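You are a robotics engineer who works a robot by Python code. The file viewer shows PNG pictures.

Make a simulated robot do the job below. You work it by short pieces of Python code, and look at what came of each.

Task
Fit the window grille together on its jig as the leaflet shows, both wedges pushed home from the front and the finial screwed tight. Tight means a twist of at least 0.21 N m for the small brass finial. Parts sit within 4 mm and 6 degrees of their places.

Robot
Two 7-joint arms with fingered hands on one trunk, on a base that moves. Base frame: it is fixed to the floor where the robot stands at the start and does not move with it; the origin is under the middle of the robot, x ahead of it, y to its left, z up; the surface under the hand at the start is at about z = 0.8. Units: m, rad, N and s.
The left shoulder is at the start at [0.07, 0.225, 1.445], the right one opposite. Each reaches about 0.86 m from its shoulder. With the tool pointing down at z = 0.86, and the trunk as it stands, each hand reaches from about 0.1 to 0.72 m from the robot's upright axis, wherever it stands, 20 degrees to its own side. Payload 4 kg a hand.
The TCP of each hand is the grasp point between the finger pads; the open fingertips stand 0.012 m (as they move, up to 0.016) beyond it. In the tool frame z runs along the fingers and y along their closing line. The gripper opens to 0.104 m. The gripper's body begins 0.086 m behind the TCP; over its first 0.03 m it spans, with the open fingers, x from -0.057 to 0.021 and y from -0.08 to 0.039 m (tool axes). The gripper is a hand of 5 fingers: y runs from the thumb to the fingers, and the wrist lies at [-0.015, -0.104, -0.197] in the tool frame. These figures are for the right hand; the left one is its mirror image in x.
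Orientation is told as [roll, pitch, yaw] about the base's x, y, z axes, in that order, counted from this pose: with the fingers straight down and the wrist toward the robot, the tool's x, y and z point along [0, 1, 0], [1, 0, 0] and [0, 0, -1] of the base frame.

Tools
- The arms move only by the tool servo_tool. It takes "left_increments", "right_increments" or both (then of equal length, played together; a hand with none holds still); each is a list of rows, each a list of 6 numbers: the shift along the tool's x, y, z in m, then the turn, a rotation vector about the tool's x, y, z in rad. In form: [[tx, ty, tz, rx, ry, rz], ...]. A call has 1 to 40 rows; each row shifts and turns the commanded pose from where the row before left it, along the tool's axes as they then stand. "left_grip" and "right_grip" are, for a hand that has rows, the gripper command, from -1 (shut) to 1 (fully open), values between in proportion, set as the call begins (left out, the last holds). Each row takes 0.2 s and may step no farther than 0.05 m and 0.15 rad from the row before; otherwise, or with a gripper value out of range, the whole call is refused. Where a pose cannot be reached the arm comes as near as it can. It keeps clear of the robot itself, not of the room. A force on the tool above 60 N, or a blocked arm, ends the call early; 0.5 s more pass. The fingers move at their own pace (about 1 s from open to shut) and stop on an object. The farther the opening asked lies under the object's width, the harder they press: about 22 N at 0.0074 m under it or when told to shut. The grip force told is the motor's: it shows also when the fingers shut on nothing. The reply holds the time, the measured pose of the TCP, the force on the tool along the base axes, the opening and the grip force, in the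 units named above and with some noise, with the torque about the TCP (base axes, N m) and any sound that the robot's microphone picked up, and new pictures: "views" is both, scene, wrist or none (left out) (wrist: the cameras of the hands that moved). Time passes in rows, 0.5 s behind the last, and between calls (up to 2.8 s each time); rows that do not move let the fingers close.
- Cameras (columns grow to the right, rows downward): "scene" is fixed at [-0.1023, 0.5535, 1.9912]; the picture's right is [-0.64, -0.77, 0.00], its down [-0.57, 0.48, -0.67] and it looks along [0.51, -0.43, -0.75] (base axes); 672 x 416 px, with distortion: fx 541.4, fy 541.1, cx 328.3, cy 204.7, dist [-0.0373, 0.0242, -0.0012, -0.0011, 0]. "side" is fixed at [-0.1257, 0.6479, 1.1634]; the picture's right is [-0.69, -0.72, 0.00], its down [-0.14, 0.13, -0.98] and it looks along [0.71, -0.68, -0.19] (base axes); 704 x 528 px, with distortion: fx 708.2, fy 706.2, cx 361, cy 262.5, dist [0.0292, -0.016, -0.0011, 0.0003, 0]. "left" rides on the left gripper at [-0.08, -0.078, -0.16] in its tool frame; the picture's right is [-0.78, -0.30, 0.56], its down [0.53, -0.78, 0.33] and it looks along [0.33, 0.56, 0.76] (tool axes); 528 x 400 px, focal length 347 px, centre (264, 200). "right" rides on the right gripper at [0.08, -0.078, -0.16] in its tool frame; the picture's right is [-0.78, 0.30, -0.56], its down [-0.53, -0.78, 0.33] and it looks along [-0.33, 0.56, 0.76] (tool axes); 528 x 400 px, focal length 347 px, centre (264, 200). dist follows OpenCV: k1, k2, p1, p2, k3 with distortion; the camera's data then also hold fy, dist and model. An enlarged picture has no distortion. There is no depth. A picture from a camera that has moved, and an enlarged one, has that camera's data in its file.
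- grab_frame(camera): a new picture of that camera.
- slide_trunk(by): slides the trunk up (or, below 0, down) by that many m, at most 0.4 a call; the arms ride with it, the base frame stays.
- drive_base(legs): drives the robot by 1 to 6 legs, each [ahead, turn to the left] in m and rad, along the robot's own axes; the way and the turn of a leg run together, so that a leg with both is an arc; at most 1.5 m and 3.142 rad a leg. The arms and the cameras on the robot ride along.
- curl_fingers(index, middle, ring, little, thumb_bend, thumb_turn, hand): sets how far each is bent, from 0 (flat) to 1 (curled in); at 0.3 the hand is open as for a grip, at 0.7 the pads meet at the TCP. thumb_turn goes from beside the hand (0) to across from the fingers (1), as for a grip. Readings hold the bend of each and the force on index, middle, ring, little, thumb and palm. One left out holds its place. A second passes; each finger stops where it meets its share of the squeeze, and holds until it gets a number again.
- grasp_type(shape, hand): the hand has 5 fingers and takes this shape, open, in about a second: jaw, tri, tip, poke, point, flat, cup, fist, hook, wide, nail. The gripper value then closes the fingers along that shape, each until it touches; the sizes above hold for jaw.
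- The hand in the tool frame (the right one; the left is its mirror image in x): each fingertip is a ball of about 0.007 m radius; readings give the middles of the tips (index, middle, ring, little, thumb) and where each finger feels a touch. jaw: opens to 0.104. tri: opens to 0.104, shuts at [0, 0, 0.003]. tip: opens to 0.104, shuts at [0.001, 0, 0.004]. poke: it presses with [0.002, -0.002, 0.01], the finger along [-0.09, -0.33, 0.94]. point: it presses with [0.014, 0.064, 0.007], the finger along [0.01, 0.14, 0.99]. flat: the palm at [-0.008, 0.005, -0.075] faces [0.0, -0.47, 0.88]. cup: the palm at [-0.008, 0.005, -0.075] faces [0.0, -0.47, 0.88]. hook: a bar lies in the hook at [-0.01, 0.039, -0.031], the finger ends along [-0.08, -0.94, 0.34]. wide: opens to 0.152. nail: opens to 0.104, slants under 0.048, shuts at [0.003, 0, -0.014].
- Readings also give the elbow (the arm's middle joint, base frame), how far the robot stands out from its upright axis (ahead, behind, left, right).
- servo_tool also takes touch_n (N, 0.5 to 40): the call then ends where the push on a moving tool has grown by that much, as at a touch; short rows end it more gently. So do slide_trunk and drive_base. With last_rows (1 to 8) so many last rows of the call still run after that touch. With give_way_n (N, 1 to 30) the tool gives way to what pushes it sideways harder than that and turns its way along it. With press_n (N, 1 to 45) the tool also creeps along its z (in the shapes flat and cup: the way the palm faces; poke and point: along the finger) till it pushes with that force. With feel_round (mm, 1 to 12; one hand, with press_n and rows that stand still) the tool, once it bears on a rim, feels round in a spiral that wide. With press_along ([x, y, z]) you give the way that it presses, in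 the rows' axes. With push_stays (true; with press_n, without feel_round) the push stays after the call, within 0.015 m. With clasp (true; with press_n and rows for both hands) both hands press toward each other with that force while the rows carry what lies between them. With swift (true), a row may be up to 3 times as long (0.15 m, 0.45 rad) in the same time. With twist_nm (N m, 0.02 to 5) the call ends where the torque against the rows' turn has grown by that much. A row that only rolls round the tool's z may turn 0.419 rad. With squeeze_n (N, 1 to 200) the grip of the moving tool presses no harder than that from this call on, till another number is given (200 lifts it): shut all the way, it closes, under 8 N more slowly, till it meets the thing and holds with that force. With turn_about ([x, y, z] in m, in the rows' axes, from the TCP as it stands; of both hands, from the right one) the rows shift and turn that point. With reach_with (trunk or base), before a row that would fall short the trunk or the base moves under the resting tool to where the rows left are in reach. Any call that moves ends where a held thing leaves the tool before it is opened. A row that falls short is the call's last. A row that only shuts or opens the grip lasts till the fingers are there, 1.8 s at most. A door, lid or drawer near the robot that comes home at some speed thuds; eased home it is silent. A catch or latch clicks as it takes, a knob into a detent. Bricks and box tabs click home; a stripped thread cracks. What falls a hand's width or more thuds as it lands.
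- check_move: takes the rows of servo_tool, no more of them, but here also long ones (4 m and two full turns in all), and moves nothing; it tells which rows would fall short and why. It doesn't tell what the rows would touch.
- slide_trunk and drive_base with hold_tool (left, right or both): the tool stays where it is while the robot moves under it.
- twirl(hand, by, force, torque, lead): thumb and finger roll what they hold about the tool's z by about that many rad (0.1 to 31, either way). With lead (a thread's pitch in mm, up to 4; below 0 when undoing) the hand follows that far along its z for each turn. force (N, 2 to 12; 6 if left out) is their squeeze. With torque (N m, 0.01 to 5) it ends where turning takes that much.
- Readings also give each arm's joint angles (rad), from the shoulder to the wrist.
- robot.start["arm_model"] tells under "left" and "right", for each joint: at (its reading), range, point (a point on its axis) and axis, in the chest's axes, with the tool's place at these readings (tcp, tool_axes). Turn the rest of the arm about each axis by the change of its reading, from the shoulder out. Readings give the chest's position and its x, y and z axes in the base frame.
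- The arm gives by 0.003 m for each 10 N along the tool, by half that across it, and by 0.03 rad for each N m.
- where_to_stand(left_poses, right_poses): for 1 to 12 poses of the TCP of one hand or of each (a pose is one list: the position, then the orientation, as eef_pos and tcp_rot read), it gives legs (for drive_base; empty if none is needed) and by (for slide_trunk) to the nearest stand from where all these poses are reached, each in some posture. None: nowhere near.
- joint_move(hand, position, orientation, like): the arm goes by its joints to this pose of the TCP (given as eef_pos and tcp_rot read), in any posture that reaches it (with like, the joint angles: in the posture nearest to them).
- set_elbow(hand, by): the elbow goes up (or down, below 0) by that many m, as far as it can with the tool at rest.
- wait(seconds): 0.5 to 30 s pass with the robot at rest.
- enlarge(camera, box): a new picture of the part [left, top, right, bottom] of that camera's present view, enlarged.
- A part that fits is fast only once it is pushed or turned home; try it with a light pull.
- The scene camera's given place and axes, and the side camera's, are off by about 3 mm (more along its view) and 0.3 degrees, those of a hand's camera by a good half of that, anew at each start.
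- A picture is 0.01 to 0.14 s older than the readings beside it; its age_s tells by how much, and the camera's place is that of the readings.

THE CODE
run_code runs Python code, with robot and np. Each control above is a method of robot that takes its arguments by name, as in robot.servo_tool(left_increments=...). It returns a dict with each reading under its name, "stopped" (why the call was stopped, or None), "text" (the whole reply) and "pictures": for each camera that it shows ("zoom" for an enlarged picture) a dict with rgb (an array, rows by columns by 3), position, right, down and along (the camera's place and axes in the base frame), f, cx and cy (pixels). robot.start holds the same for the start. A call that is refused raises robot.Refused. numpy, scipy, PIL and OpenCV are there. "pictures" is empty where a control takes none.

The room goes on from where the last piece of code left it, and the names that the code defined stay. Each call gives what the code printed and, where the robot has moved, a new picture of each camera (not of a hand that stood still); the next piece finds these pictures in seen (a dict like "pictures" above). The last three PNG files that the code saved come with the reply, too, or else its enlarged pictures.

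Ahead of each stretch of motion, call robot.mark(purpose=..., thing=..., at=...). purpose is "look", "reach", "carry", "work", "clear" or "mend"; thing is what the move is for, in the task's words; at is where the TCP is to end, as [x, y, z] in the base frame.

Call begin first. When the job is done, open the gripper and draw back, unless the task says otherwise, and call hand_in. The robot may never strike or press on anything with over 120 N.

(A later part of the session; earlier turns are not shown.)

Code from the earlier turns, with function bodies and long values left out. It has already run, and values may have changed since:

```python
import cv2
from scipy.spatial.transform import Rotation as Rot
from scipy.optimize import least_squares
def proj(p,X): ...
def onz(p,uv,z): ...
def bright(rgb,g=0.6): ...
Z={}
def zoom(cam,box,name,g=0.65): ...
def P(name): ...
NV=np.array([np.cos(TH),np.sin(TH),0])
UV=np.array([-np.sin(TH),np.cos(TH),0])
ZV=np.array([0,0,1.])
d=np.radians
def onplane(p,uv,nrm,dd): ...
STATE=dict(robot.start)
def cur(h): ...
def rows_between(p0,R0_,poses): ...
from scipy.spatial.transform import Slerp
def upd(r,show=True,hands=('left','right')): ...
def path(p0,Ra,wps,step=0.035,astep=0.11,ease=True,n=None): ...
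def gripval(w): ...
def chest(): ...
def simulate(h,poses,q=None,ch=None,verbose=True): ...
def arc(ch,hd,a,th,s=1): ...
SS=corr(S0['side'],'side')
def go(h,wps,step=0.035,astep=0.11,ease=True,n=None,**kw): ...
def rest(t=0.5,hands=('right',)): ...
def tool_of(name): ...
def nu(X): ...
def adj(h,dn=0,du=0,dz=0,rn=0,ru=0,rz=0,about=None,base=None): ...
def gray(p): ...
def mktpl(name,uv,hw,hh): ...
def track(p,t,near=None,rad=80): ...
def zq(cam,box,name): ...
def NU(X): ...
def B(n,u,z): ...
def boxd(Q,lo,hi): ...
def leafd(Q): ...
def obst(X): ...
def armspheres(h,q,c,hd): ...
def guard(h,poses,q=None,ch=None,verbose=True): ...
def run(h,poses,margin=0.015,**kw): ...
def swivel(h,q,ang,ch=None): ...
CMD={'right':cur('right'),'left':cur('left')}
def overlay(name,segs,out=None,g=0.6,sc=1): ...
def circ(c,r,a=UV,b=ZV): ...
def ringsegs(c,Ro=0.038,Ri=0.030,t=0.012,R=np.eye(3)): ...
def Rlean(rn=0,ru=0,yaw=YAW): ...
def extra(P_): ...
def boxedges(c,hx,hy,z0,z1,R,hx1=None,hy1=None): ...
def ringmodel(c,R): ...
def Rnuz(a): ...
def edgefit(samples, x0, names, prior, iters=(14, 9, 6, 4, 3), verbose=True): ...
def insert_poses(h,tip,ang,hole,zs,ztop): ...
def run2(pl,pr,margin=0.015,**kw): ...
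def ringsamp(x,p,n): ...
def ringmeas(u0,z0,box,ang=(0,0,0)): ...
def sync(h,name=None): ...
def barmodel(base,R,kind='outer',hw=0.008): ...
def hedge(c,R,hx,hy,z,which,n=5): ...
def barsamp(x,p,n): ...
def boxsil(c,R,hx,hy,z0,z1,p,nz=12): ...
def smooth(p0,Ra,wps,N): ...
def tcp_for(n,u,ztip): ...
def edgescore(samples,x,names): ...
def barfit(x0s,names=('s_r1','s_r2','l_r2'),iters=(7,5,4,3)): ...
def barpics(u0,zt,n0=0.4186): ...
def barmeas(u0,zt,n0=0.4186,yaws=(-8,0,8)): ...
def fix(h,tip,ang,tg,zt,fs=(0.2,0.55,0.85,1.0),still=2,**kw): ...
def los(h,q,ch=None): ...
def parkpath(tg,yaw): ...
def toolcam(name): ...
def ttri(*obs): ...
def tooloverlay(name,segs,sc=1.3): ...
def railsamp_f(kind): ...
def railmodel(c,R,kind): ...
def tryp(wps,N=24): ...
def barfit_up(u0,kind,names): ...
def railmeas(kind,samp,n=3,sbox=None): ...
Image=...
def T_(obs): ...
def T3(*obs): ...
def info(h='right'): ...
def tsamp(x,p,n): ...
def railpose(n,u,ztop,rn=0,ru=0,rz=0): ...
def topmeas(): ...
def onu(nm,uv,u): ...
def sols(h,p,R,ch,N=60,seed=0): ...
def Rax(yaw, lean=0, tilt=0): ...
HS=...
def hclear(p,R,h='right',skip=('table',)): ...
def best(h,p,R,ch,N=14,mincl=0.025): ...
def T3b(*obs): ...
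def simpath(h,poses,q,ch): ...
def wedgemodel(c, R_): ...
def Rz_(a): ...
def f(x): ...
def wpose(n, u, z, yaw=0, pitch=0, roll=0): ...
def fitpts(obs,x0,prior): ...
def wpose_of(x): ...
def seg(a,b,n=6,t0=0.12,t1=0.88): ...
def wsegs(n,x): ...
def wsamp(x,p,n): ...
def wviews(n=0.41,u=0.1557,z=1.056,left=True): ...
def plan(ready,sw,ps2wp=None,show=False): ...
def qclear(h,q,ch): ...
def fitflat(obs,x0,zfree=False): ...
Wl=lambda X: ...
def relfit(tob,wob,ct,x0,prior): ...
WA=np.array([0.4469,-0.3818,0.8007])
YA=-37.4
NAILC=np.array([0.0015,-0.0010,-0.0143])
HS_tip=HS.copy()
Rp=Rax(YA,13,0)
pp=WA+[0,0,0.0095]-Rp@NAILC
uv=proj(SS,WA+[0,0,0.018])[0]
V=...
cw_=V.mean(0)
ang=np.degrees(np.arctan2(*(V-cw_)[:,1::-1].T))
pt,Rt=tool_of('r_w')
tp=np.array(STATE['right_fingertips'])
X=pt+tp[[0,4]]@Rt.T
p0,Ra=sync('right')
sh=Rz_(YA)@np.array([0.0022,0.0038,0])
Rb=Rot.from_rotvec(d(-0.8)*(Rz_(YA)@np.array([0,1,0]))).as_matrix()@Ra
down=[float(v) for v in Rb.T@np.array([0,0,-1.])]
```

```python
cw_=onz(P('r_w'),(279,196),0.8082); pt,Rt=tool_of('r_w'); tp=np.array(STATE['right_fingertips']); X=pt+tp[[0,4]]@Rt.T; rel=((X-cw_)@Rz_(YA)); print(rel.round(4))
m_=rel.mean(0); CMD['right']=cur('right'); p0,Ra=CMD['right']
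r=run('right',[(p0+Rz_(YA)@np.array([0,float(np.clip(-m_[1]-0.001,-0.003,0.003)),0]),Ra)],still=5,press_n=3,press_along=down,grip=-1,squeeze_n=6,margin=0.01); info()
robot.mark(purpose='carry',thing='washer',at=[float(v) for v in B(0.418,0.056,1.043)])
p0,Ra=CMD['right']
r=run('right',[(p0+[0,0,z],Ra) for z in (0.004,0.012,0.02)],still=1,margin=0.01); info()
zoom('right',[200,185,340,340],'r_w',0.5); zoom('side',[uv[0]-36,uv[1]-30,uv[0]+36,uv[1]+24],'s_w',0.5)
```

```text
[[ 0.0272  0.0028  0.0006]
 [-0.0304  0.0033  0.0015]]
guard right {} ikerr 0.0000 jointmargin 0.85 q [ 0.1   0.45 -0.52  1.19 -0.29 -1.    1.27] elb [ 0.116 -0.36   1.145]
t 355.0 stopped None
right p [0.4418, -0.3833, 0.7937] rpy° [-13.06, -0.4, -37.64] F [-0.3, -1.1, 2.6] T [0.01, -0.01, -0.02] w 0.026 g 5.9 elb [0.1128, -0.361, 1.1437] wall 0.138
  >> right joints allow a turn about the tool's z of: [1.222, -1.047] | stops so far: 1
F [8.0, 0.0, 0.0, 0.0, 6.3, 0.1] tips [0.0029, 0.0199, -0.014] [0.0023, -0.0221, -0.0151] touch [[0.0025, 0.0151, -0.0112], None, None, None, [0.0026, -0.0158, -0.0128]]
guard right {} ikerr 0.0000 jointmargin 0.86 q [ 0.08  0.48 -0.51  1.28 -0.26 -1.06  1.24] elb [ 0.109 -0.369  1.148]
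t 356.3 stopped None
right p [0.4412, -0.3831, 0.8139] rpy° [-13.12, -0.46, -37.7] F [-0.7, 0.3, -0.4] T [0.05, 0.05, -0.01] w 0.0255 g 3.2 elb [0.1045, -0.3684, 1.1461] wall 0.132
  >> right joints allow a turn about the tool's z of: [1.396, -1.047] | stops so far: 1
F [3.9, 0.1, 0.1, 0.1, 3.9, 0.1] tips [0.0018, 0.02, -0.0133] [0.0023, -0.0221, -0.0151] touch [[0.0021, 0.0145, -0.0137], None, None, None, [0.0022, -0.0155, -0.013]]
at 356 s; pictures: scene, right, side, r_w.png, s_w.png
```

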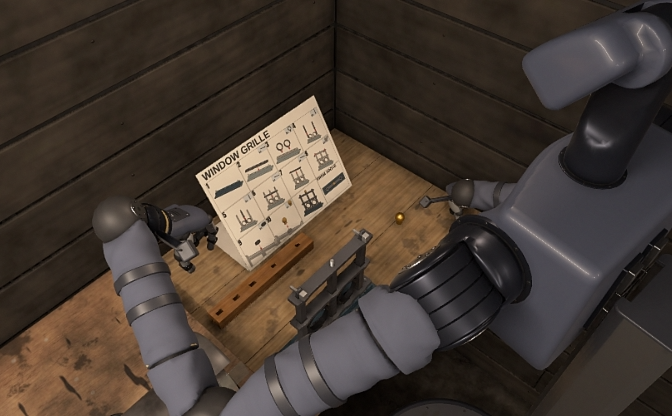

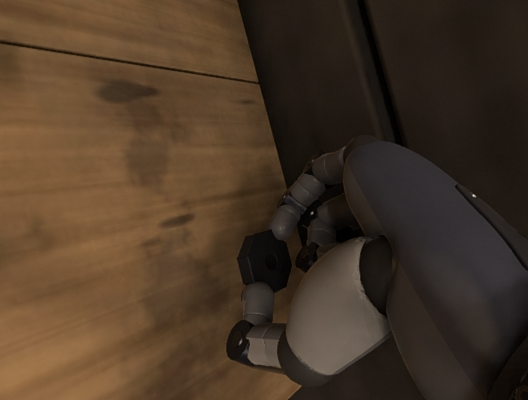

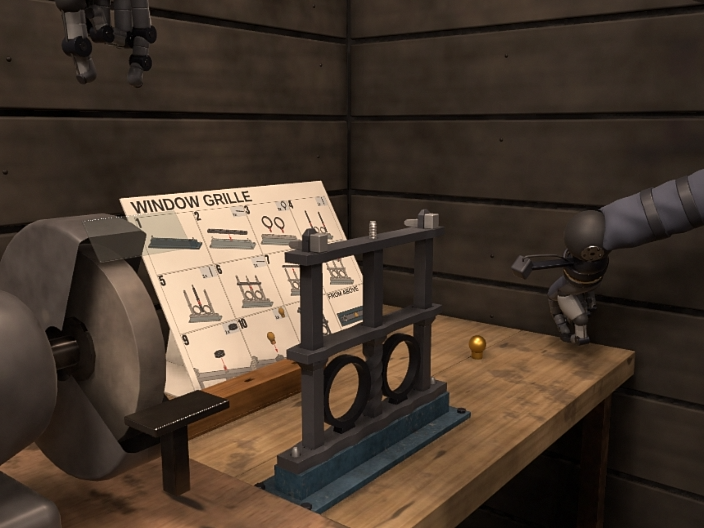

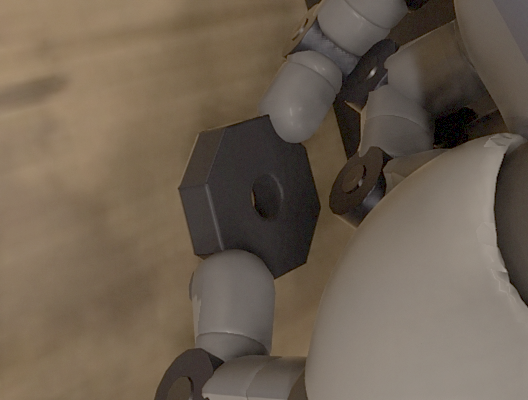

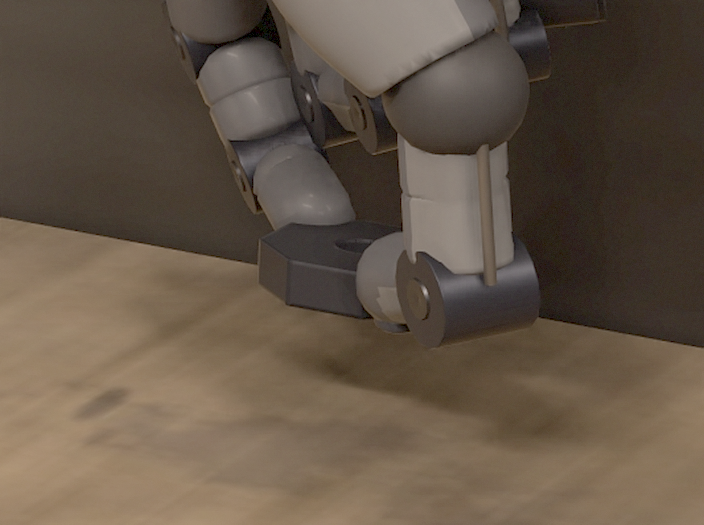

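```python
a=np.asarray(Z['r_w']['rgb']).astype(np.float32).mean(2)
RW,TW=0.0168,0.0075
def octv(c,R_,z=0): a_=np.radians(np.arange(8)*45); return c+(np.c_[RW*np.cos(a_),RW*np.sin(a_),np.full(8,z)])@R_.T
def wamodel(c,R_):
    T_=octv(c,R_);B_=octv(c,R_,-TW); a_=np.linspace(0,2*np.pi,25)
    return [(np.r_[T_,T_[:1]],(0,255,0)),(np.r_[B_,B_[:1]],(255,255,0)),(c+np.c_[0.0056*np.cos(a_),0.0056*np.sin(a_),0*a_]@R_.T,(0,255,0))]
def wafit(obs,c0,yaw0):
    # obs: (camera, 'T'/'B'/'C', uv); corners are matched to the nearest model corner
    def pose(x): return c0+x[:3],Rnuz([x[3],x[4],0])@Rz_(yaw0+np.degrees(x[5]))
    x=np.zeros(6); pr=np.array([.004]*3+[.15]*3)
    for it in range(3):
        c,R_=pose(x); idx=[None if k=='C' else int(np.linalg.norm(proj(P(n),octv(c,R_,0 if k=='T' else -TW))-uv,axis=1).argmin()) for n,k,uv in obs]
        def f(y):
            c,R_=pose(y); r_=list(y/pr)
            for (n,k,uv),i in zip(obs,idx): r_+=list((proj(P(n),c if k=='C' else octv(c,R_,0 if k=='T' else -TW)[i])[0]-uv)/2)
            return np.array(r_)
        s=least_squares(f,x,x_scale=pr); x=s.x
    c,R_=pose(x); print(NU(c),'tilt n,u',np.degrees(x[3:5]).round(1),'corner yaw',round(yaw0+np.degrees(x[5]),1),np.round(s.fun[6:]*2).astype(int).tolist()); return c,R_
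pt,Rt=tool_of('r_w')
ob=[('r_w','T',(226,126)),('r_w','T',(206,184)),('r_w','T',(220,251)),('r_w','T',(307,263)),('r_w','T',(321,204)),('r_w','B',(200,133)),('r_w','B',(178,189)),('r_w','B',(196,255)),('r_w','C',(267,197)),
('s_w','T',(260,238)),('s_w','T',(289,260)),('s_w','T',(292,223)),('s_w','B',(258,282)),('s_w','B',(286,304)),('s_w','B',(358,318))]
ca,Ra_=wafit(ob,pt+Rt@np.array([0.002,-0.001,-0.013]),30.5); WC=Rt.T@(ca-pt); WR=Rt.T@Ra_; print(WC)
overlay('r_w',wamodel(ca,Ra_),g=0.5,sc=1.3); overlay('s_w',wamodel(ca,Ra_),g=0.5,sc=1.3)
upd(robot.wait(seconds=1.5),False); info(); zq('right',[200,185,340,340],'r_c2'); b=np.asarray(Z['r_c2']['rgb']).astype(np.float32).mean(2)
res=cv2.matchTemplate(b,a[165:235,170:295],cv2.TM_CCOEFF_NORMED); print('shift px',np.array(cv2.minMaxLoc(res)[3])-[170,165])
```

```text
[ 0.3834 -0.4402  0.8269] tilt n,u [0.  0.2] corner yaw 29.8 [1, 1, 0, 0, 3, 1, -1, 0, 0, 3, 1, 0, 1, -1, -1, -1, 0, 0, -1, 2, -1, 1, -2, 0, -1, 0, 0, 0, 1, 0]
[ 0.0018 -0.0007 -0.0153]
F [3.9, 0.0, 0.0, 0.0, 3.9, 0.0] tips [0.0018, 0.02, -0.0133] [0.0023, -0.0221, -0.0151] touch [[0.0026, 0.0152, -0.0136], None, None, None, [0.0022, -0.0163, -0.0133]]
shift px [0 0]
at 358 s; pictures: scene, side, r_w.png, s_w.png
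```

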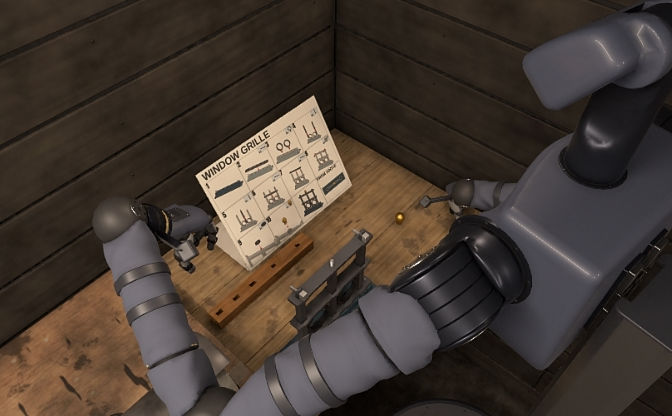

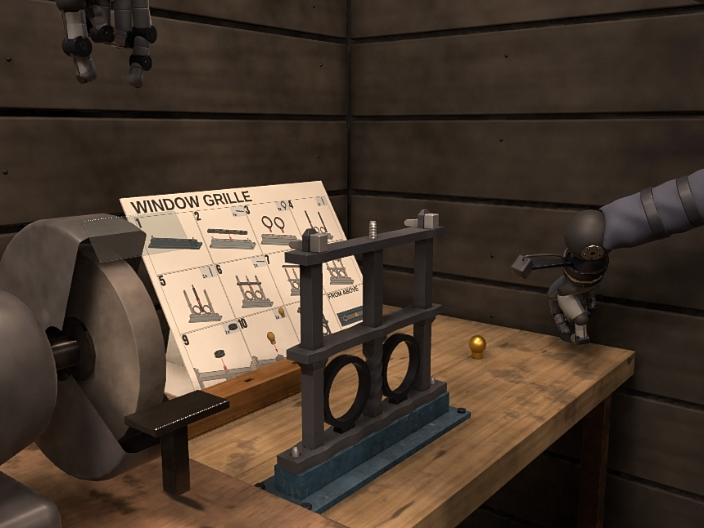

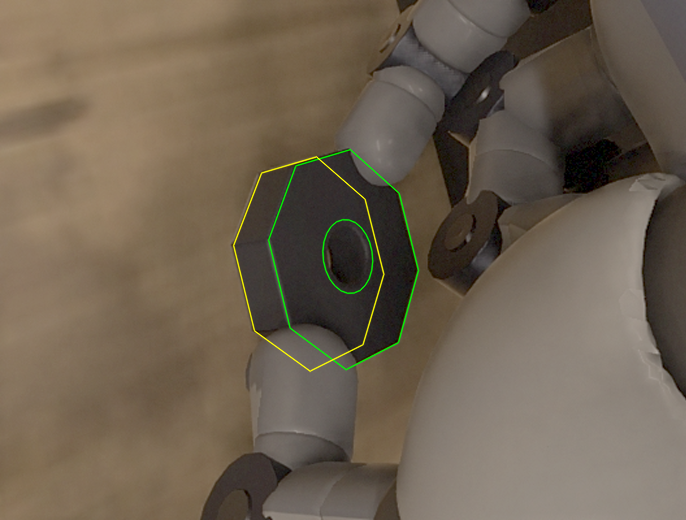

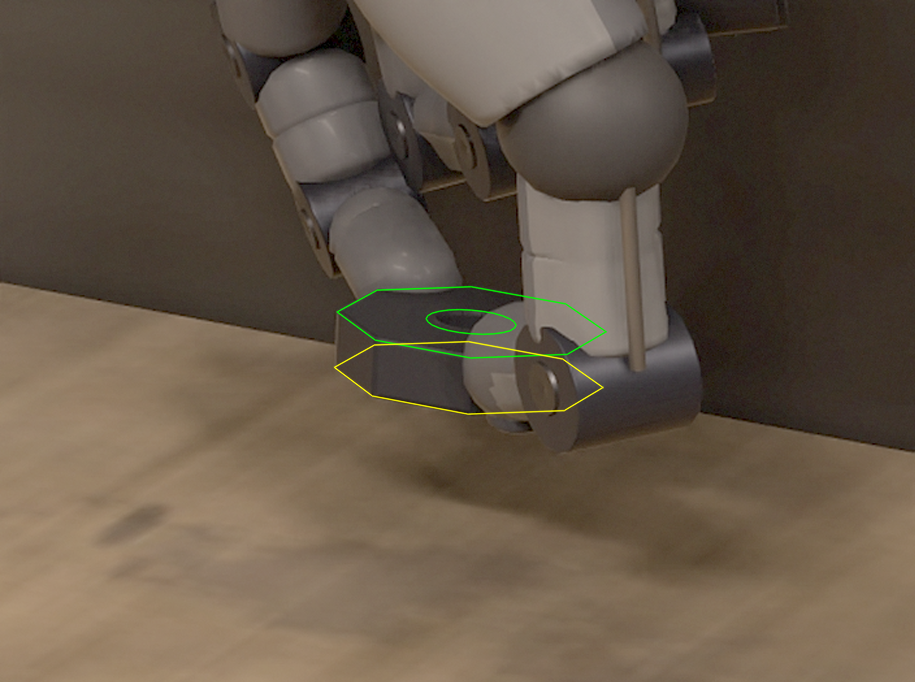

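```python
zq('left',[380,30,430,80],'l_st'); zq('side',[358,213,390,243],'s_st')
Image.fromarray(bright(Z['l_st']['rgb'],0.55)).save('l_st.png'); Image.fromarray(bright(Z['s_st']['rgb'],0.55)).save('s_st.png')
def wapose(n,u,ztop,cyaw): Rt_=Rz_(cyaw)@WR.T; return (B(n,u,ztop)-Rt_@WC,Rt_)
p0,Ra=sync('right'); q0=np.array(STATE['right_joint angles'])
for cy in(53.45,98.45):
    pe=wapose(0.4185,0.056,1.077,cy); Rm=Slerp([0,1],Rot.from_matrix([Ra,pe[1]]))
    ps=path(p0,Ra,[(B(0.40,-0.36,0.93),Rm(0.1).as_matrix()),(B(0.43,-0.17,1.085),Rm(0.45).as_matrix()),(B(0.425,-0.01,1.10),Rm(0.9).as_matrix()),pe])
    print(cy,simpath('right',ps,q0,chest()),robot.check_move(right_increments=rows_between(p0,Ra,ps+[(pe[0]-0.023*ZV,pe[1])]))['text'][:120])
```

```text
53.45 (0.059, 'wallR', 0.03, 0.0006, array([ 0.282 , -0.3714, -1.0075,  1.5043, -0.6787, -1.8836,  0.9658]), [0.06, 0.059, 0.059, 0.062, 0.067, 0.073, 0.082, 0.093, 0.106, 0.123, 0.15, 0.193, 0.213, 0.22, 0.227, 0.233, 0.238, 0.243, 0.246, 0.246]) every row is in reach
right fingertips at the last pose, as now bent (base frame): [[0.426, 0.113, 1.051], [0.403, 0.117
98.45 (0.055, 'wallR', 0.15, 0.0, array([ 0.4376, -0.0396, -1.1618,  1.8024, -0.1599, -1.5895,  0.5499]), [0.06, 0.057, 0.055, 0.055, 0.057, 0.059, 0.063, 0.068, 0.076, 0.087, 0.1, 0.115, 0.128, 0.139, 0.151, 0.164, 0.177, 0.19, 0.204, 0.211, 0.213]) every row is in reach
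right fingertips at the last pose, as now bent (base frame): [[0.425, 0.129, 1.051], [0.405, 0.115
at 358 s; pictures: scene, side, l_st.png, s_st.png
```

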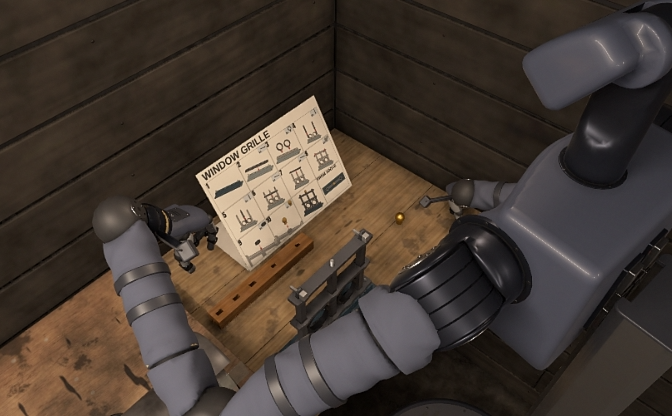

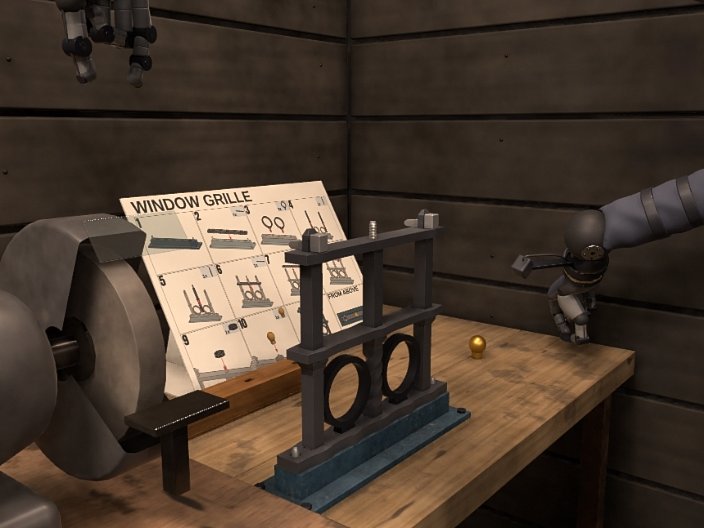

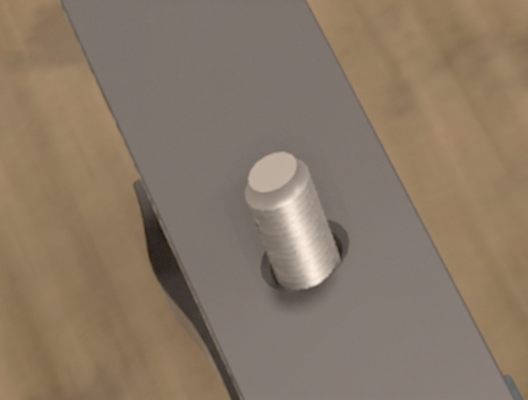

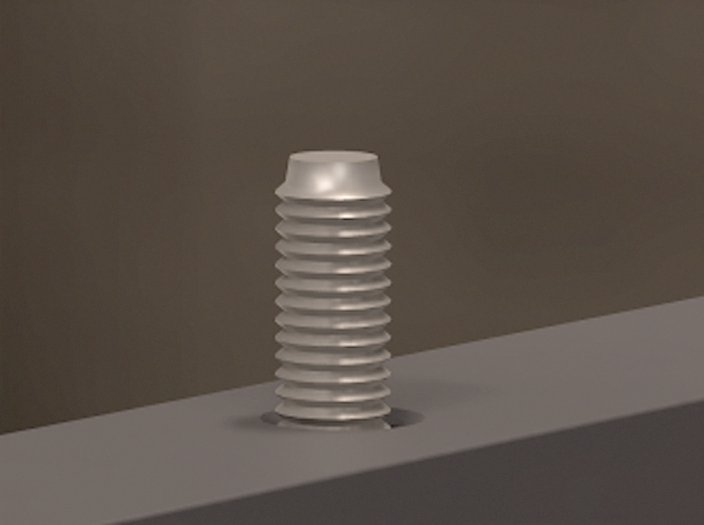

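```python
ST,e=T3(('s_st',333,157),('l_st',272,172)); print(ST,e)
pe=wapose(ST[0],ST[1],ST[2]+0.0075+0.006,98.45); Rm=Slerp([0,1],Rot.from_matrix([Ra,pe[1]]))
ps=smooth(p0,Ra,[(B(0.40,-0.36,0.93),Rm(0.1).as_matrix()),(B(0.43,-0.17,1.085),Rm(0.45).as_matrix()),(B(0.425,-0.02,1.10),Rm(0.9).as_matrix()),pe],26)
rw=np.array(rows_between(p0,Ra,ps)); print(np.linalg.norm(rw[:,:3],axis=1).max(),np.linalg.norm(rw[:,3:],axis=1).max())
r=run('right',ps,still=1); info()
def sviews(z=1.068):
    X=B(ST[0],ST[1],z)
    def bx(uv,a,b,W,Hh):
        x0=int(np.clip(uv[0]-a,0,W-2*a)); y0=int(np.clip(uv[1]-b,0,Hh-2*b)); return [x0,y0,x0+2*a,y0+2*b]
    zoom('side',bx(proj(SS,X)[0],36,27,704,528),'s_w',0.5)
    zq('left',[0,0,528,400],'l_f'); zoom('left',bx(proj(P('l_f'),X)[0],40,30,528,400),'l_w',0.5)
    zq('right',[0,0,528,400],'r_f'); zoom('right',bx(proj(P('r_f'),X)[0],70,53,528,400),'r_w',0.5)
sviews()
```

```text
[0.4194 0.0541 1.0647] [0.5, 0.5]
0.04698824249105052 0.14863222720144978
guard right {'wallR': (0.055, 'upper', 6)} ikerr 0.0001 jointmargin 0.15 q [ 0.44 -0.04 -1.16  1.81 -0.16 -1.59  0.55] elb [ 0.217 -0.196  1.149]
t 363.2 stopped None
right p [0.4092, 0.1131, 1.0625] rpy° [-12.89, -0.4, 30.71] F [-0.6, 0.0, -0.6] T [0.02, -0.03, -0.04] w 0.0258 g 3.2 elb [0.234, -0.203, 1.1549] wall 0.277
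  >> right joints allow a turn about the tool's z of: [0.349, -2.618] | stops so far: 1
F [4.0, 0.0, 0.0, 0.1, 4.0, 0.0] tips [0.0028, 0.0192, -0.0139] [0.0023, -0.0221, -0.0151] touch [[0.0006, 0.0144, -0.0113], None, None, None, [0.0028, -0.0165, -0.014]]
at 363 s; pictures: scene, right, side, s_w.png, l_w.png, r_w.png
```

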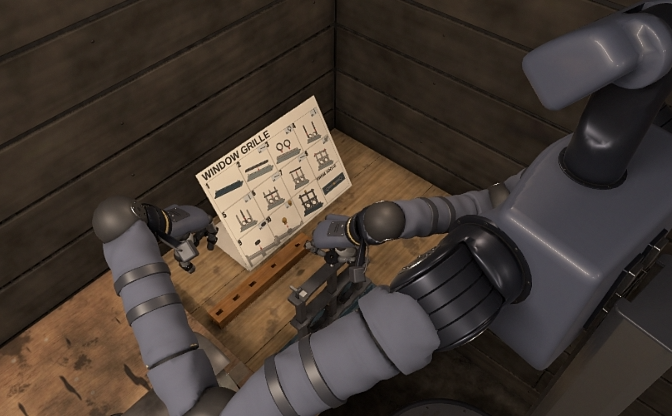

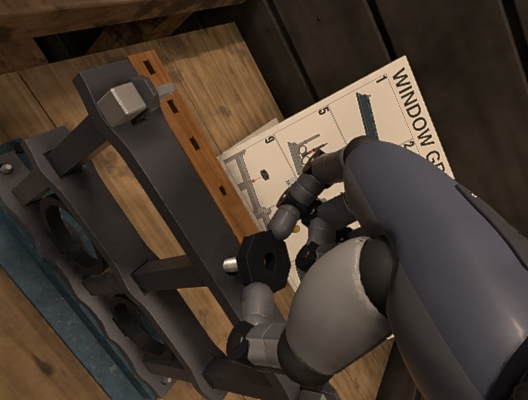

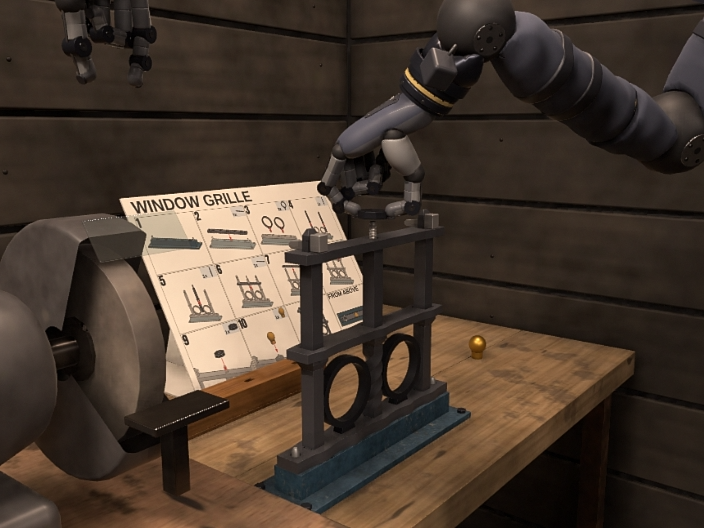

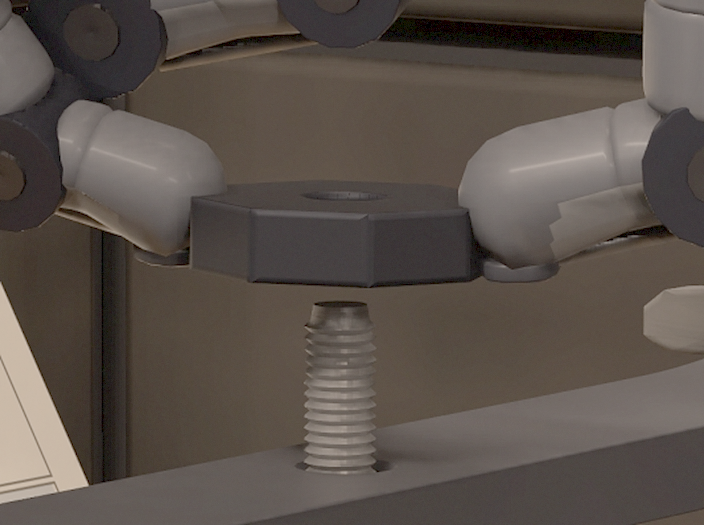

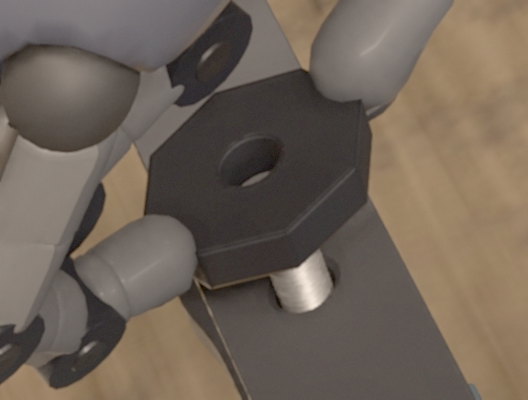

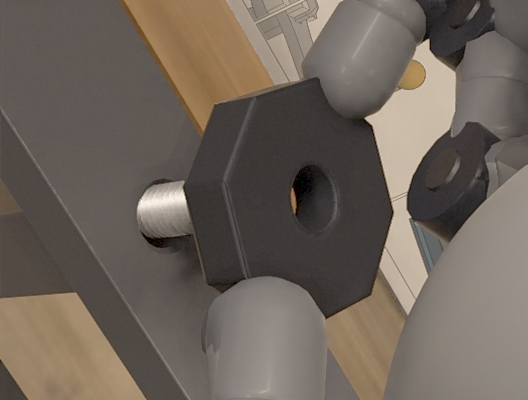

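```python
ob=[('s_w','T',(191,197)),('s_w','T',(253,212)),('s_w','T',(369,216)),('s_w','T',(468,210)),('s_w','B',(189,267)),('s_w','B',(250,282)),('s_w','B',(370,287)),('s_w','B',(474,279)),('s_w','C',(346,196)),
('l_w','T',(217,92)),('l_w','T',(302,69)),('l_w','T',(356,166)),('l_w','T',(288,233)),('l_w','T',(200,253)),('l_w','T',(150,156)),('l_w','B',(367,200)),('l_w','B',(297,267)),('l_w','B',(211,288)),('l_w','C',(250,161))]
ca,Ra_=wafit(ob,B(ST[0],ST[1],1.076),98.45)
print('stud',T3(('s_w',340,304),('l_st',272,172)),'bottom of hole',NU(ca-TW*Ra_[:,2]))
print('stud foot',T3(('s_w',341,466),('l_w',305,287)),T3(('s_w',341,466),('r_w',162,212)),'hole',T3(('s_w',346,196),('r_w',316,200)))
```

```text
[0.4199 0.0527 1.0763] tilt n,u [-0.8 -1.3] corner yaw 98.6 [5, -1, 2, -2, 2, 0, 5, -2, 7, -3, 5, -3, 0, -2, -2, -2, 2, -2, -2, 2, 0, 2, 0, 7, -1, 5, -1, 5, 1, 1, -1, 7, 1, 3, -1, 2, 0, 4]
stud (array([0.4194, 0.0541, 1.0647]), [0.5, 0.5]) bottom of hole [0.4201 0.0525 1.0688]
stud foot (array([0.4192, 0.054 , 1.0468]), [0.5, 0.5]) (array([0.4192, 0.0546, 1.0465]), [0.1, 0.1]) hole (array([0.4204, 0.0524, 1.0762]), [0.1, 0.1])
at 363 s; pictures: none, as the robot has not moved
```

```python
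sync('right')
r=go('right',[adj('right',dn=-0.0007,du=0.0016,dz=-0.0035,rn=0.6,ru=1.0,about=ca)],n=2,still=1,margin=0.0); sviews()
```

```text
guard right {} ikerr 0.0000 jointmargin 0.38 q [ 0.49 -0.02 -1.19  1.8  -0.09 -1.6   0.61] elb [ 0.231 -0.202  1.155]
t 364.0 stopped None
right p [0.4092, 0.1143, 1.0573] rpy° [-12.15, 0.29, 30.83] F [-0.4, 0.3, 0.0] T [0.01, -0.02, 0.01] w 0.0258 g 2.9 elb [0.2325, -0.2011, 1.1536] wall 0.279
  >> right joints allow a turn about the tool's z of: [0.349, -2.443] | stops so far: 1
at 364 s; pictures: scene, right, side, s_w.png, l_w.png, r_w.png
```

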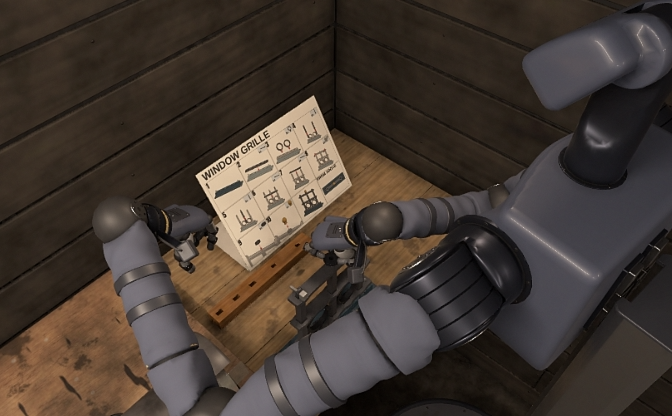

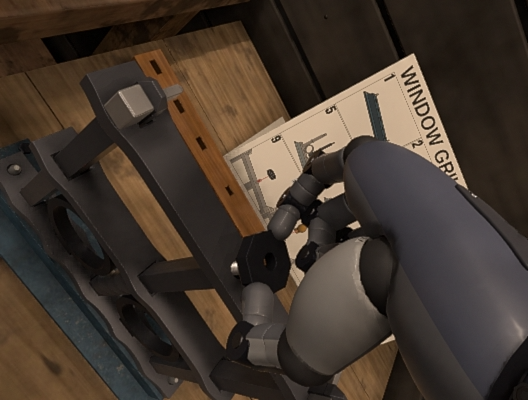

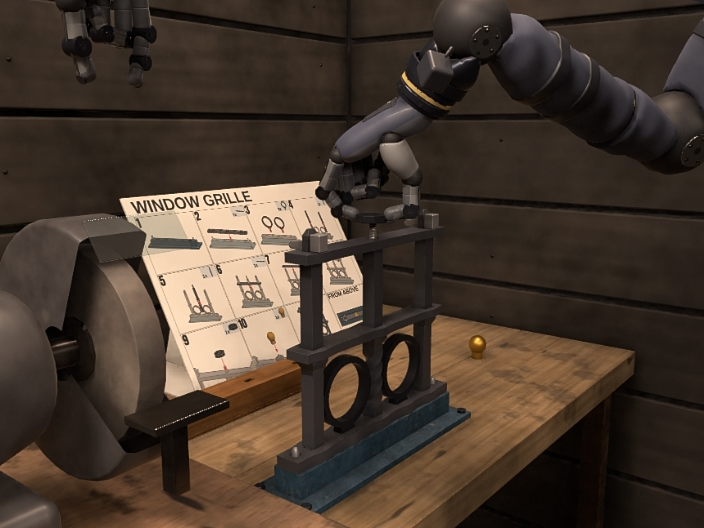

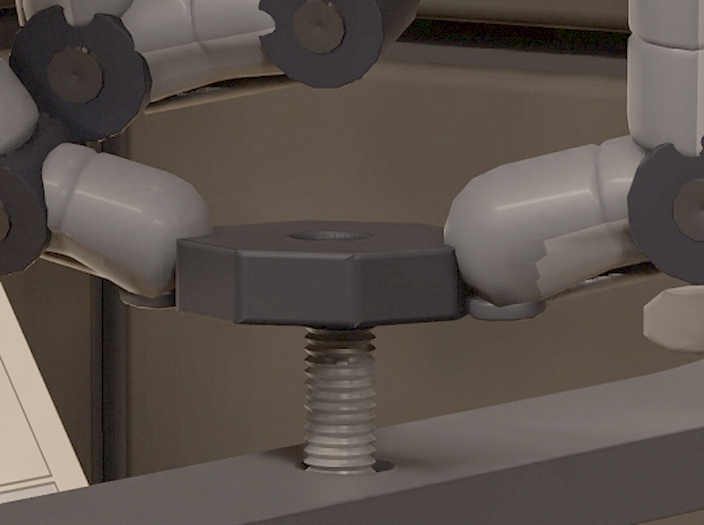

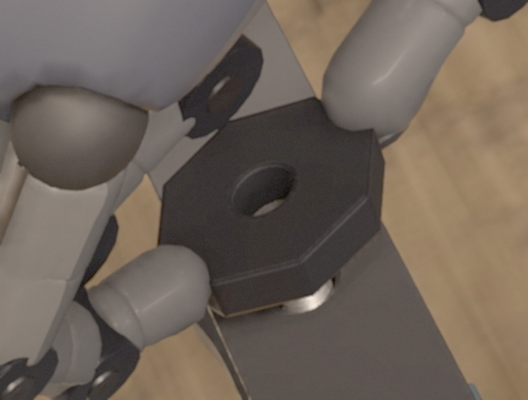

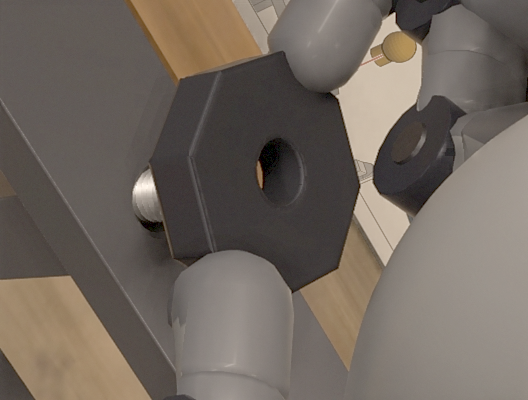

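```python
hc,e=T3(('s_w',331,236),('l_w',264,190)); print(hc,e,ST)
dn_,du_=ST[0]-hc[0],ST[1]-hc[1]; dzt=hc[2]-TW-1.0468
sync('right'); p1=adj('right',dn=dn_,du=du_,dz=-0.0005)
ps=[p1,p1]+[(p1[0]-z*ZV,p1[1]) for z in np.linspace(0.003,dzt-0.0008,6)]
r=run('right',ps,touch_n=2.0,margin=-0.02); info(); sviews(1.058)
```

```text
[0.4198 0.0552 1.0723] [0.5, 0.5] [0.4194 0.0541 1.0647]
guard right {} ikerr 0.0000 jointmargin 0.38 q [ 0.47 -0.01 -1.21  1.75 -0.11 -1.55  0.62] elb [ 0.226 -0.203  1.153]
t 366.0 stopped None
right p [0.4101, 0.1136, 1.0416] rpy° [-12.32, 0.4, 30.71] F [0.2, -0.5, -1.5] T [-0.01, 0.0, 0.01] w 0.0262 g 3.1 elb [0.2287, -0.2046, 1.1531] wall 0.276
  >> right joints allow a turn about the tool's z of: [0.349, -2.443] | stops so far: 1
F [4.1, 0.1, 0.0, 0.0, 4.0, 0.0] tips [0.0028, 0.0192, -0.0139] [0.0023, -0.0221, -0.0151] touch [[0.0007, 0.0144, -0.0118], None, None, None, [0.0034, -0.0163, -0.0139]]
at 366 s; pictures: scene, right, side, s_w.png, l_w.png, r_w.png
```

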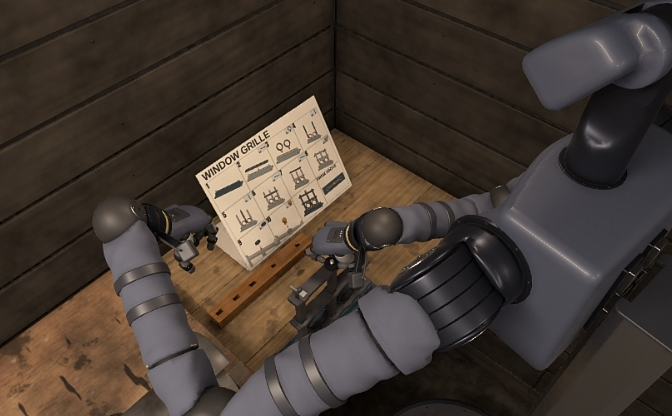

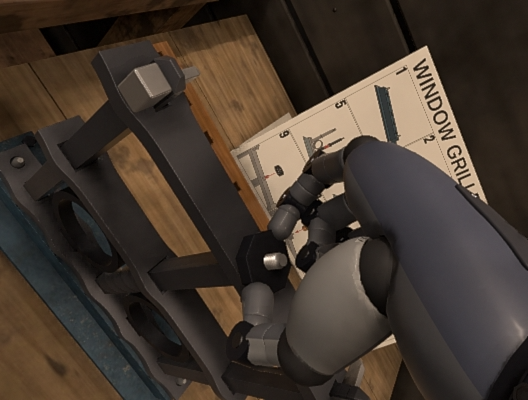

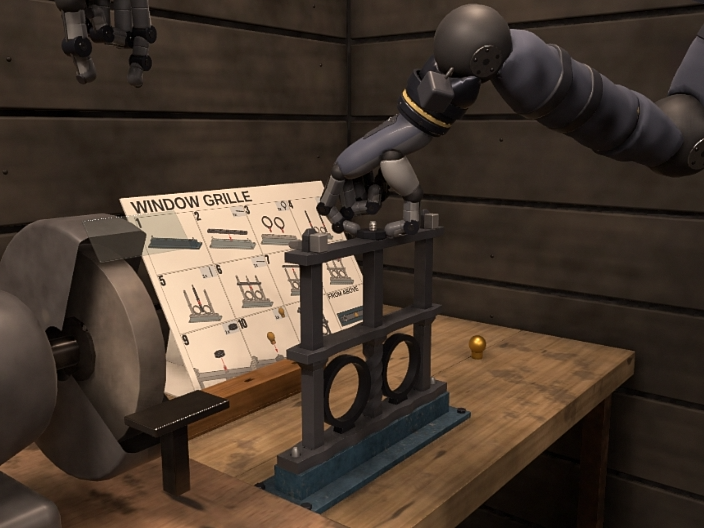

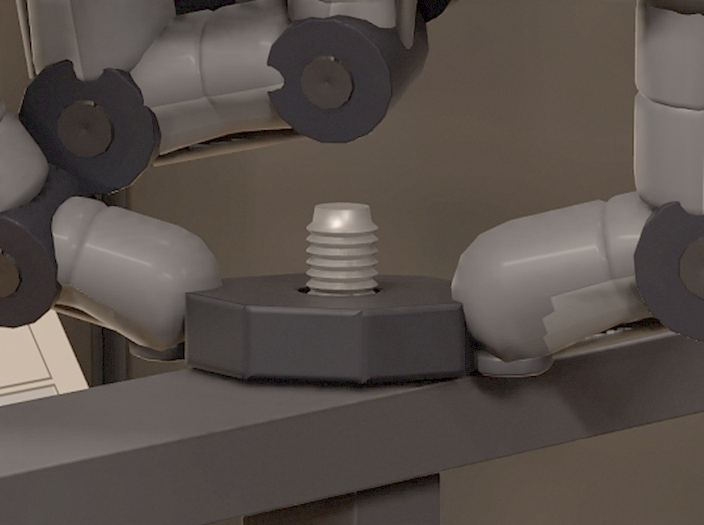

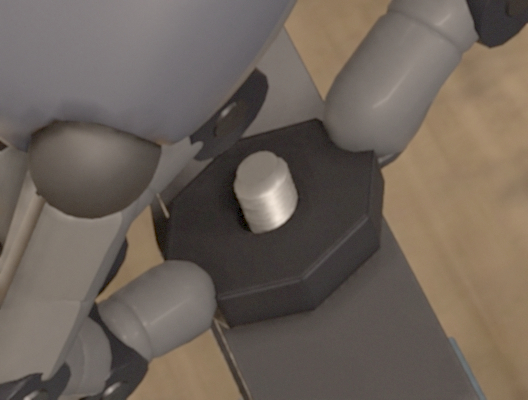

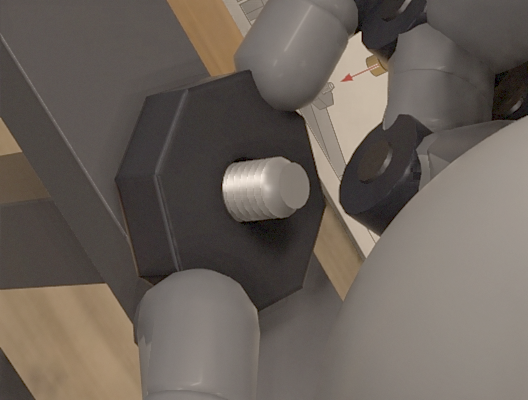

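```python
p0,Ra=sync('right')
r=run('right',[(p0-0.0008*ZV,Ra)],margin=-0.02,show=False)
robot.mark(purpose='clear',thing='washer',at=[float(v) for v in B(0.43,0.04,1.09)])
p0,Ra=CMD['right']
r=run('right',[(p0,Ra),(p0,Ra),(p0+0.005*ZV,Ra),(p0+0.022*ZV,Ra),(p0+0.044*ZV,Ra),(p0+0.058*ZV-0.02*UV,Ra)],grip=gripval(0.042),margin=-0.02,show=False)
r=upd(robot.grasp_type(shape='tip',hand='right'),False); HS[:]=HS_tip
zq('side',[458,326,498,366],'s_f'); zq('scene',[387,206,413,230],'c_f')
for nm in('s_f','c_f'): Image.fromarray(bright(Z[nm]['rgb'],0.55)).save(nm+'.png')
zoom('side',[345,208,405,253],'s_w',0.5)
FI=np.array([0.529,-0.2385,0.824]); Rp=Rax(5,0,0); TIPC=np.array([0.0,-0.001,0.004]); pp=FI-Rp@TIPC
p0,Ra=sync('right')
ps=path(p0,Ra,[(B(0.46,-0.12,1.105),Rax(15,6,0)),(B(0.48,-0.27,0.99),Rax(7,3,0)),(pp+0.04*ZV,Rp)])
print(simpath('right',ps+[(pp,Rp)],np.array(STATE['right_joint angles']),chest()),[min([v[0] for v in hclear(*w).values()]+[0.05]) for w in ps])
```

```text
guard right {} ikerr 0.0000 jointmargin 0.39 q [ 0.47 -0.01 -1.21  1.75 -0.11 -1.54  0.62] elb [ 0.226 -0.204  1.152]
guard right {} ikerr 0.0000 jointmargin 0.31 q [ 0.52 -0.   -1.14  1.9  -0.05 -1.7   0.56] elb [ 0.242 -0.208  1.161]
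(0.019, 'wallR', 0.3, 0.0, array([ 0.2841,  0.4775, -0.7219,  1.1997,  0.2341, -0.5864,  0.5701]), [0.183, 0.164, 0.142, 0.121, 0.103, 0.084, 0.064, 0.046, 0.032, 0.024, 0.02, 0.019, 0.021, 0.027, 0.034, 0.039, 0.057]) [0.041, 0.045, 0.044, 0.049, 0.05, 0.05, 0.05, 0.05, 0.05, 0.05, 0.05, 0.05, 0.05, 0.05, 0.05, 0.05]
at 372 s; pictures: scene, right, side, s_f.png, c_f.png, s_w.png
```

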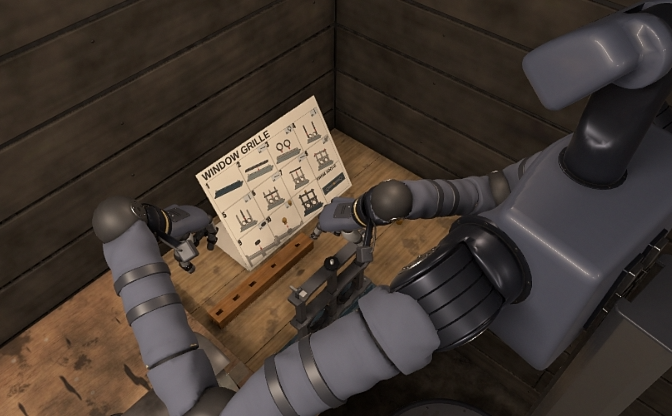

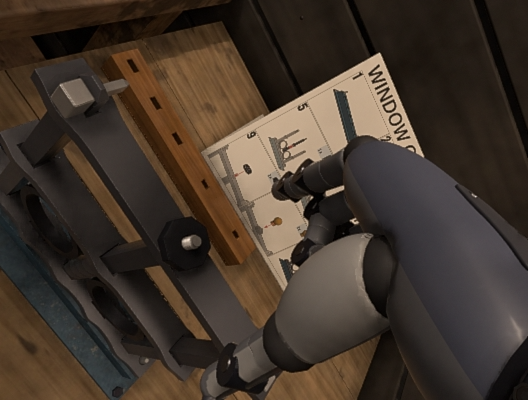

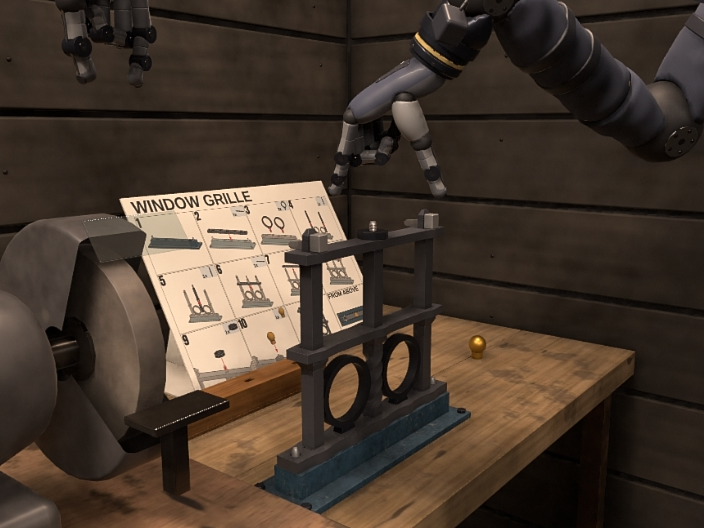

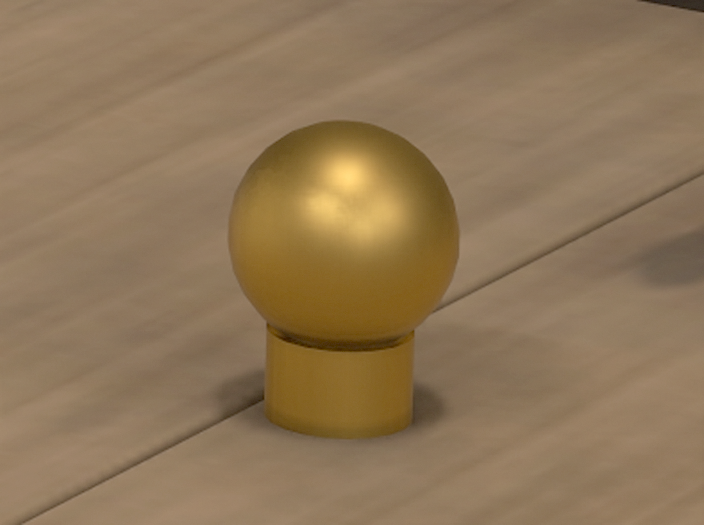

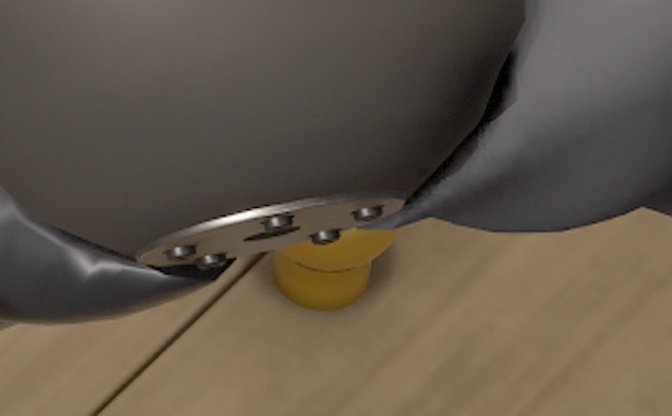

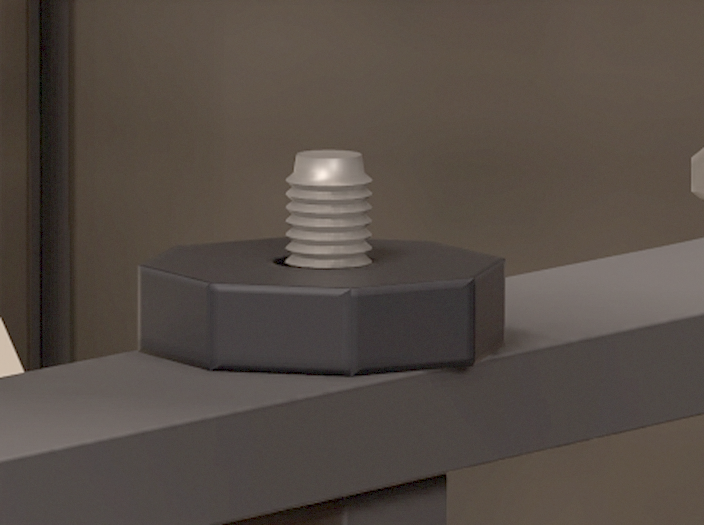

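```python
fb=onz(P('s_f'),(339,415),0.8007); print(fb,'ball',onplane(P('s_f'),(343,236),NV,NV@fb),'r',115/P('s_f')['f']*np.linalg.norm(fb-P('s_f')['position']))
q0=np.array(STATE['right_joint angles'])
for yw,ln in((-10,8),(-20,8),(-30,8),(-20,0)):
    Rp=Rax(yw,0,0); pp=FI-Rp@TIPC
    ps=path(p0,Ra,[(B(0.46,-0.12,1.095),Rax(yw+20,ln,0)),(B(0.48,-0.26,0.96),Rax(yw+3,ln*0.6,0)),(pp+0.04*ZV,Rp)])
    print(yw,ln,simpath('right',ps+[(pp,Rp)],q0,chest())[:5],min([min([v[0] for v in hclear(*w).values()]+[0.05]) for w in ps]))
```

```text
[ 0.5285 -0.2408  0.8007] ball [ 0.5284 -0.2404  0.8235] r 0.014340731642958246
-10 8 (0.049, 'wallR', 0.3, 0.0, array([ 0.2759,  0.4316, -0.7244,  1.2177, -0.0159, -0.737 ,  0.9648])) 0.038
-20 8 (0.064, 'wallR', 0.21, 0.0, array([ 0.2762,  0.3868, -0.7115,  1.2097, -0.1222, -0.85  ,  1.1523])) 0.037
-30 8 (0.076, 'barR', 0.12, 0.0001, array([ 0.2844,  0.3363, -0.6951,  1.1857, -0.1987, -0.9624,  1.3092])) 0.037
-20 0 (0.065, 'wallR', 0.3, 0.0, array([ 0.2637,  0.3729, -0.6796,  1.2097, -0.132 , -0.8476,  1.127 ])) 0.037
at 372 s; pictures: none, as the robot has not moved
```

```python
FI=np.array([0.5285,-0.2395,0.8235]); YF=-15; Rp=Rax(YF,0,0); pp=FI-Rp@TIPC
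robot.mark(purpose='reach',thing='finial',at=[float(v) for v in pp])
r=go('right',[(B(0.46,-0.12,1.095),Rax(YF+20,2,0)),(B(0.48,-0.26,0.96),Rax(YF+3,1,0)),(pp+0.028*ZV,Rp)],grip=gripval(0.044),still=1); print(STATE['right_fingertips'])
zoom('right',[165,200,325,340],'r_w',0.5); zoom('side',[442,305,514,365],'s_w',0.5)
```

```text
guard right {'wallR': (0.058, 'upper', 12)} ikerr 0.0000 jointmargin 0.30 q [ 0.25  0.44 -0.68  1.34 -0.04 -0.88  1.02] elb [ 0.16  -0.355  1.153]
t 375.4 stopped None
right p [0.5297, -0.2385, 0.8557] rpy° [0.63, 0.11, -14.55] F [-0.8, 0.2, 0.7] T [0.02, -0.01, 0.0] w 0.0439 g 0.1 elb [0.1624, -0.3532, 1.1522] wall 0.139
  >> right joints allow a turn about the tool's z of: [1.745, -0.698] | stops so far: 1
[[-0.0001, 0.0294, 0.0043], [-0.0093, -0.0049, -0.0463], [-0.0252, -0.0076, -0.0553], [-0.0354, -0.008, -0.0616], [-0.0003, -0.0297, 0.0034]]
at 375 s; pictures: scene, right, side, r_w.png, s_w.png
```

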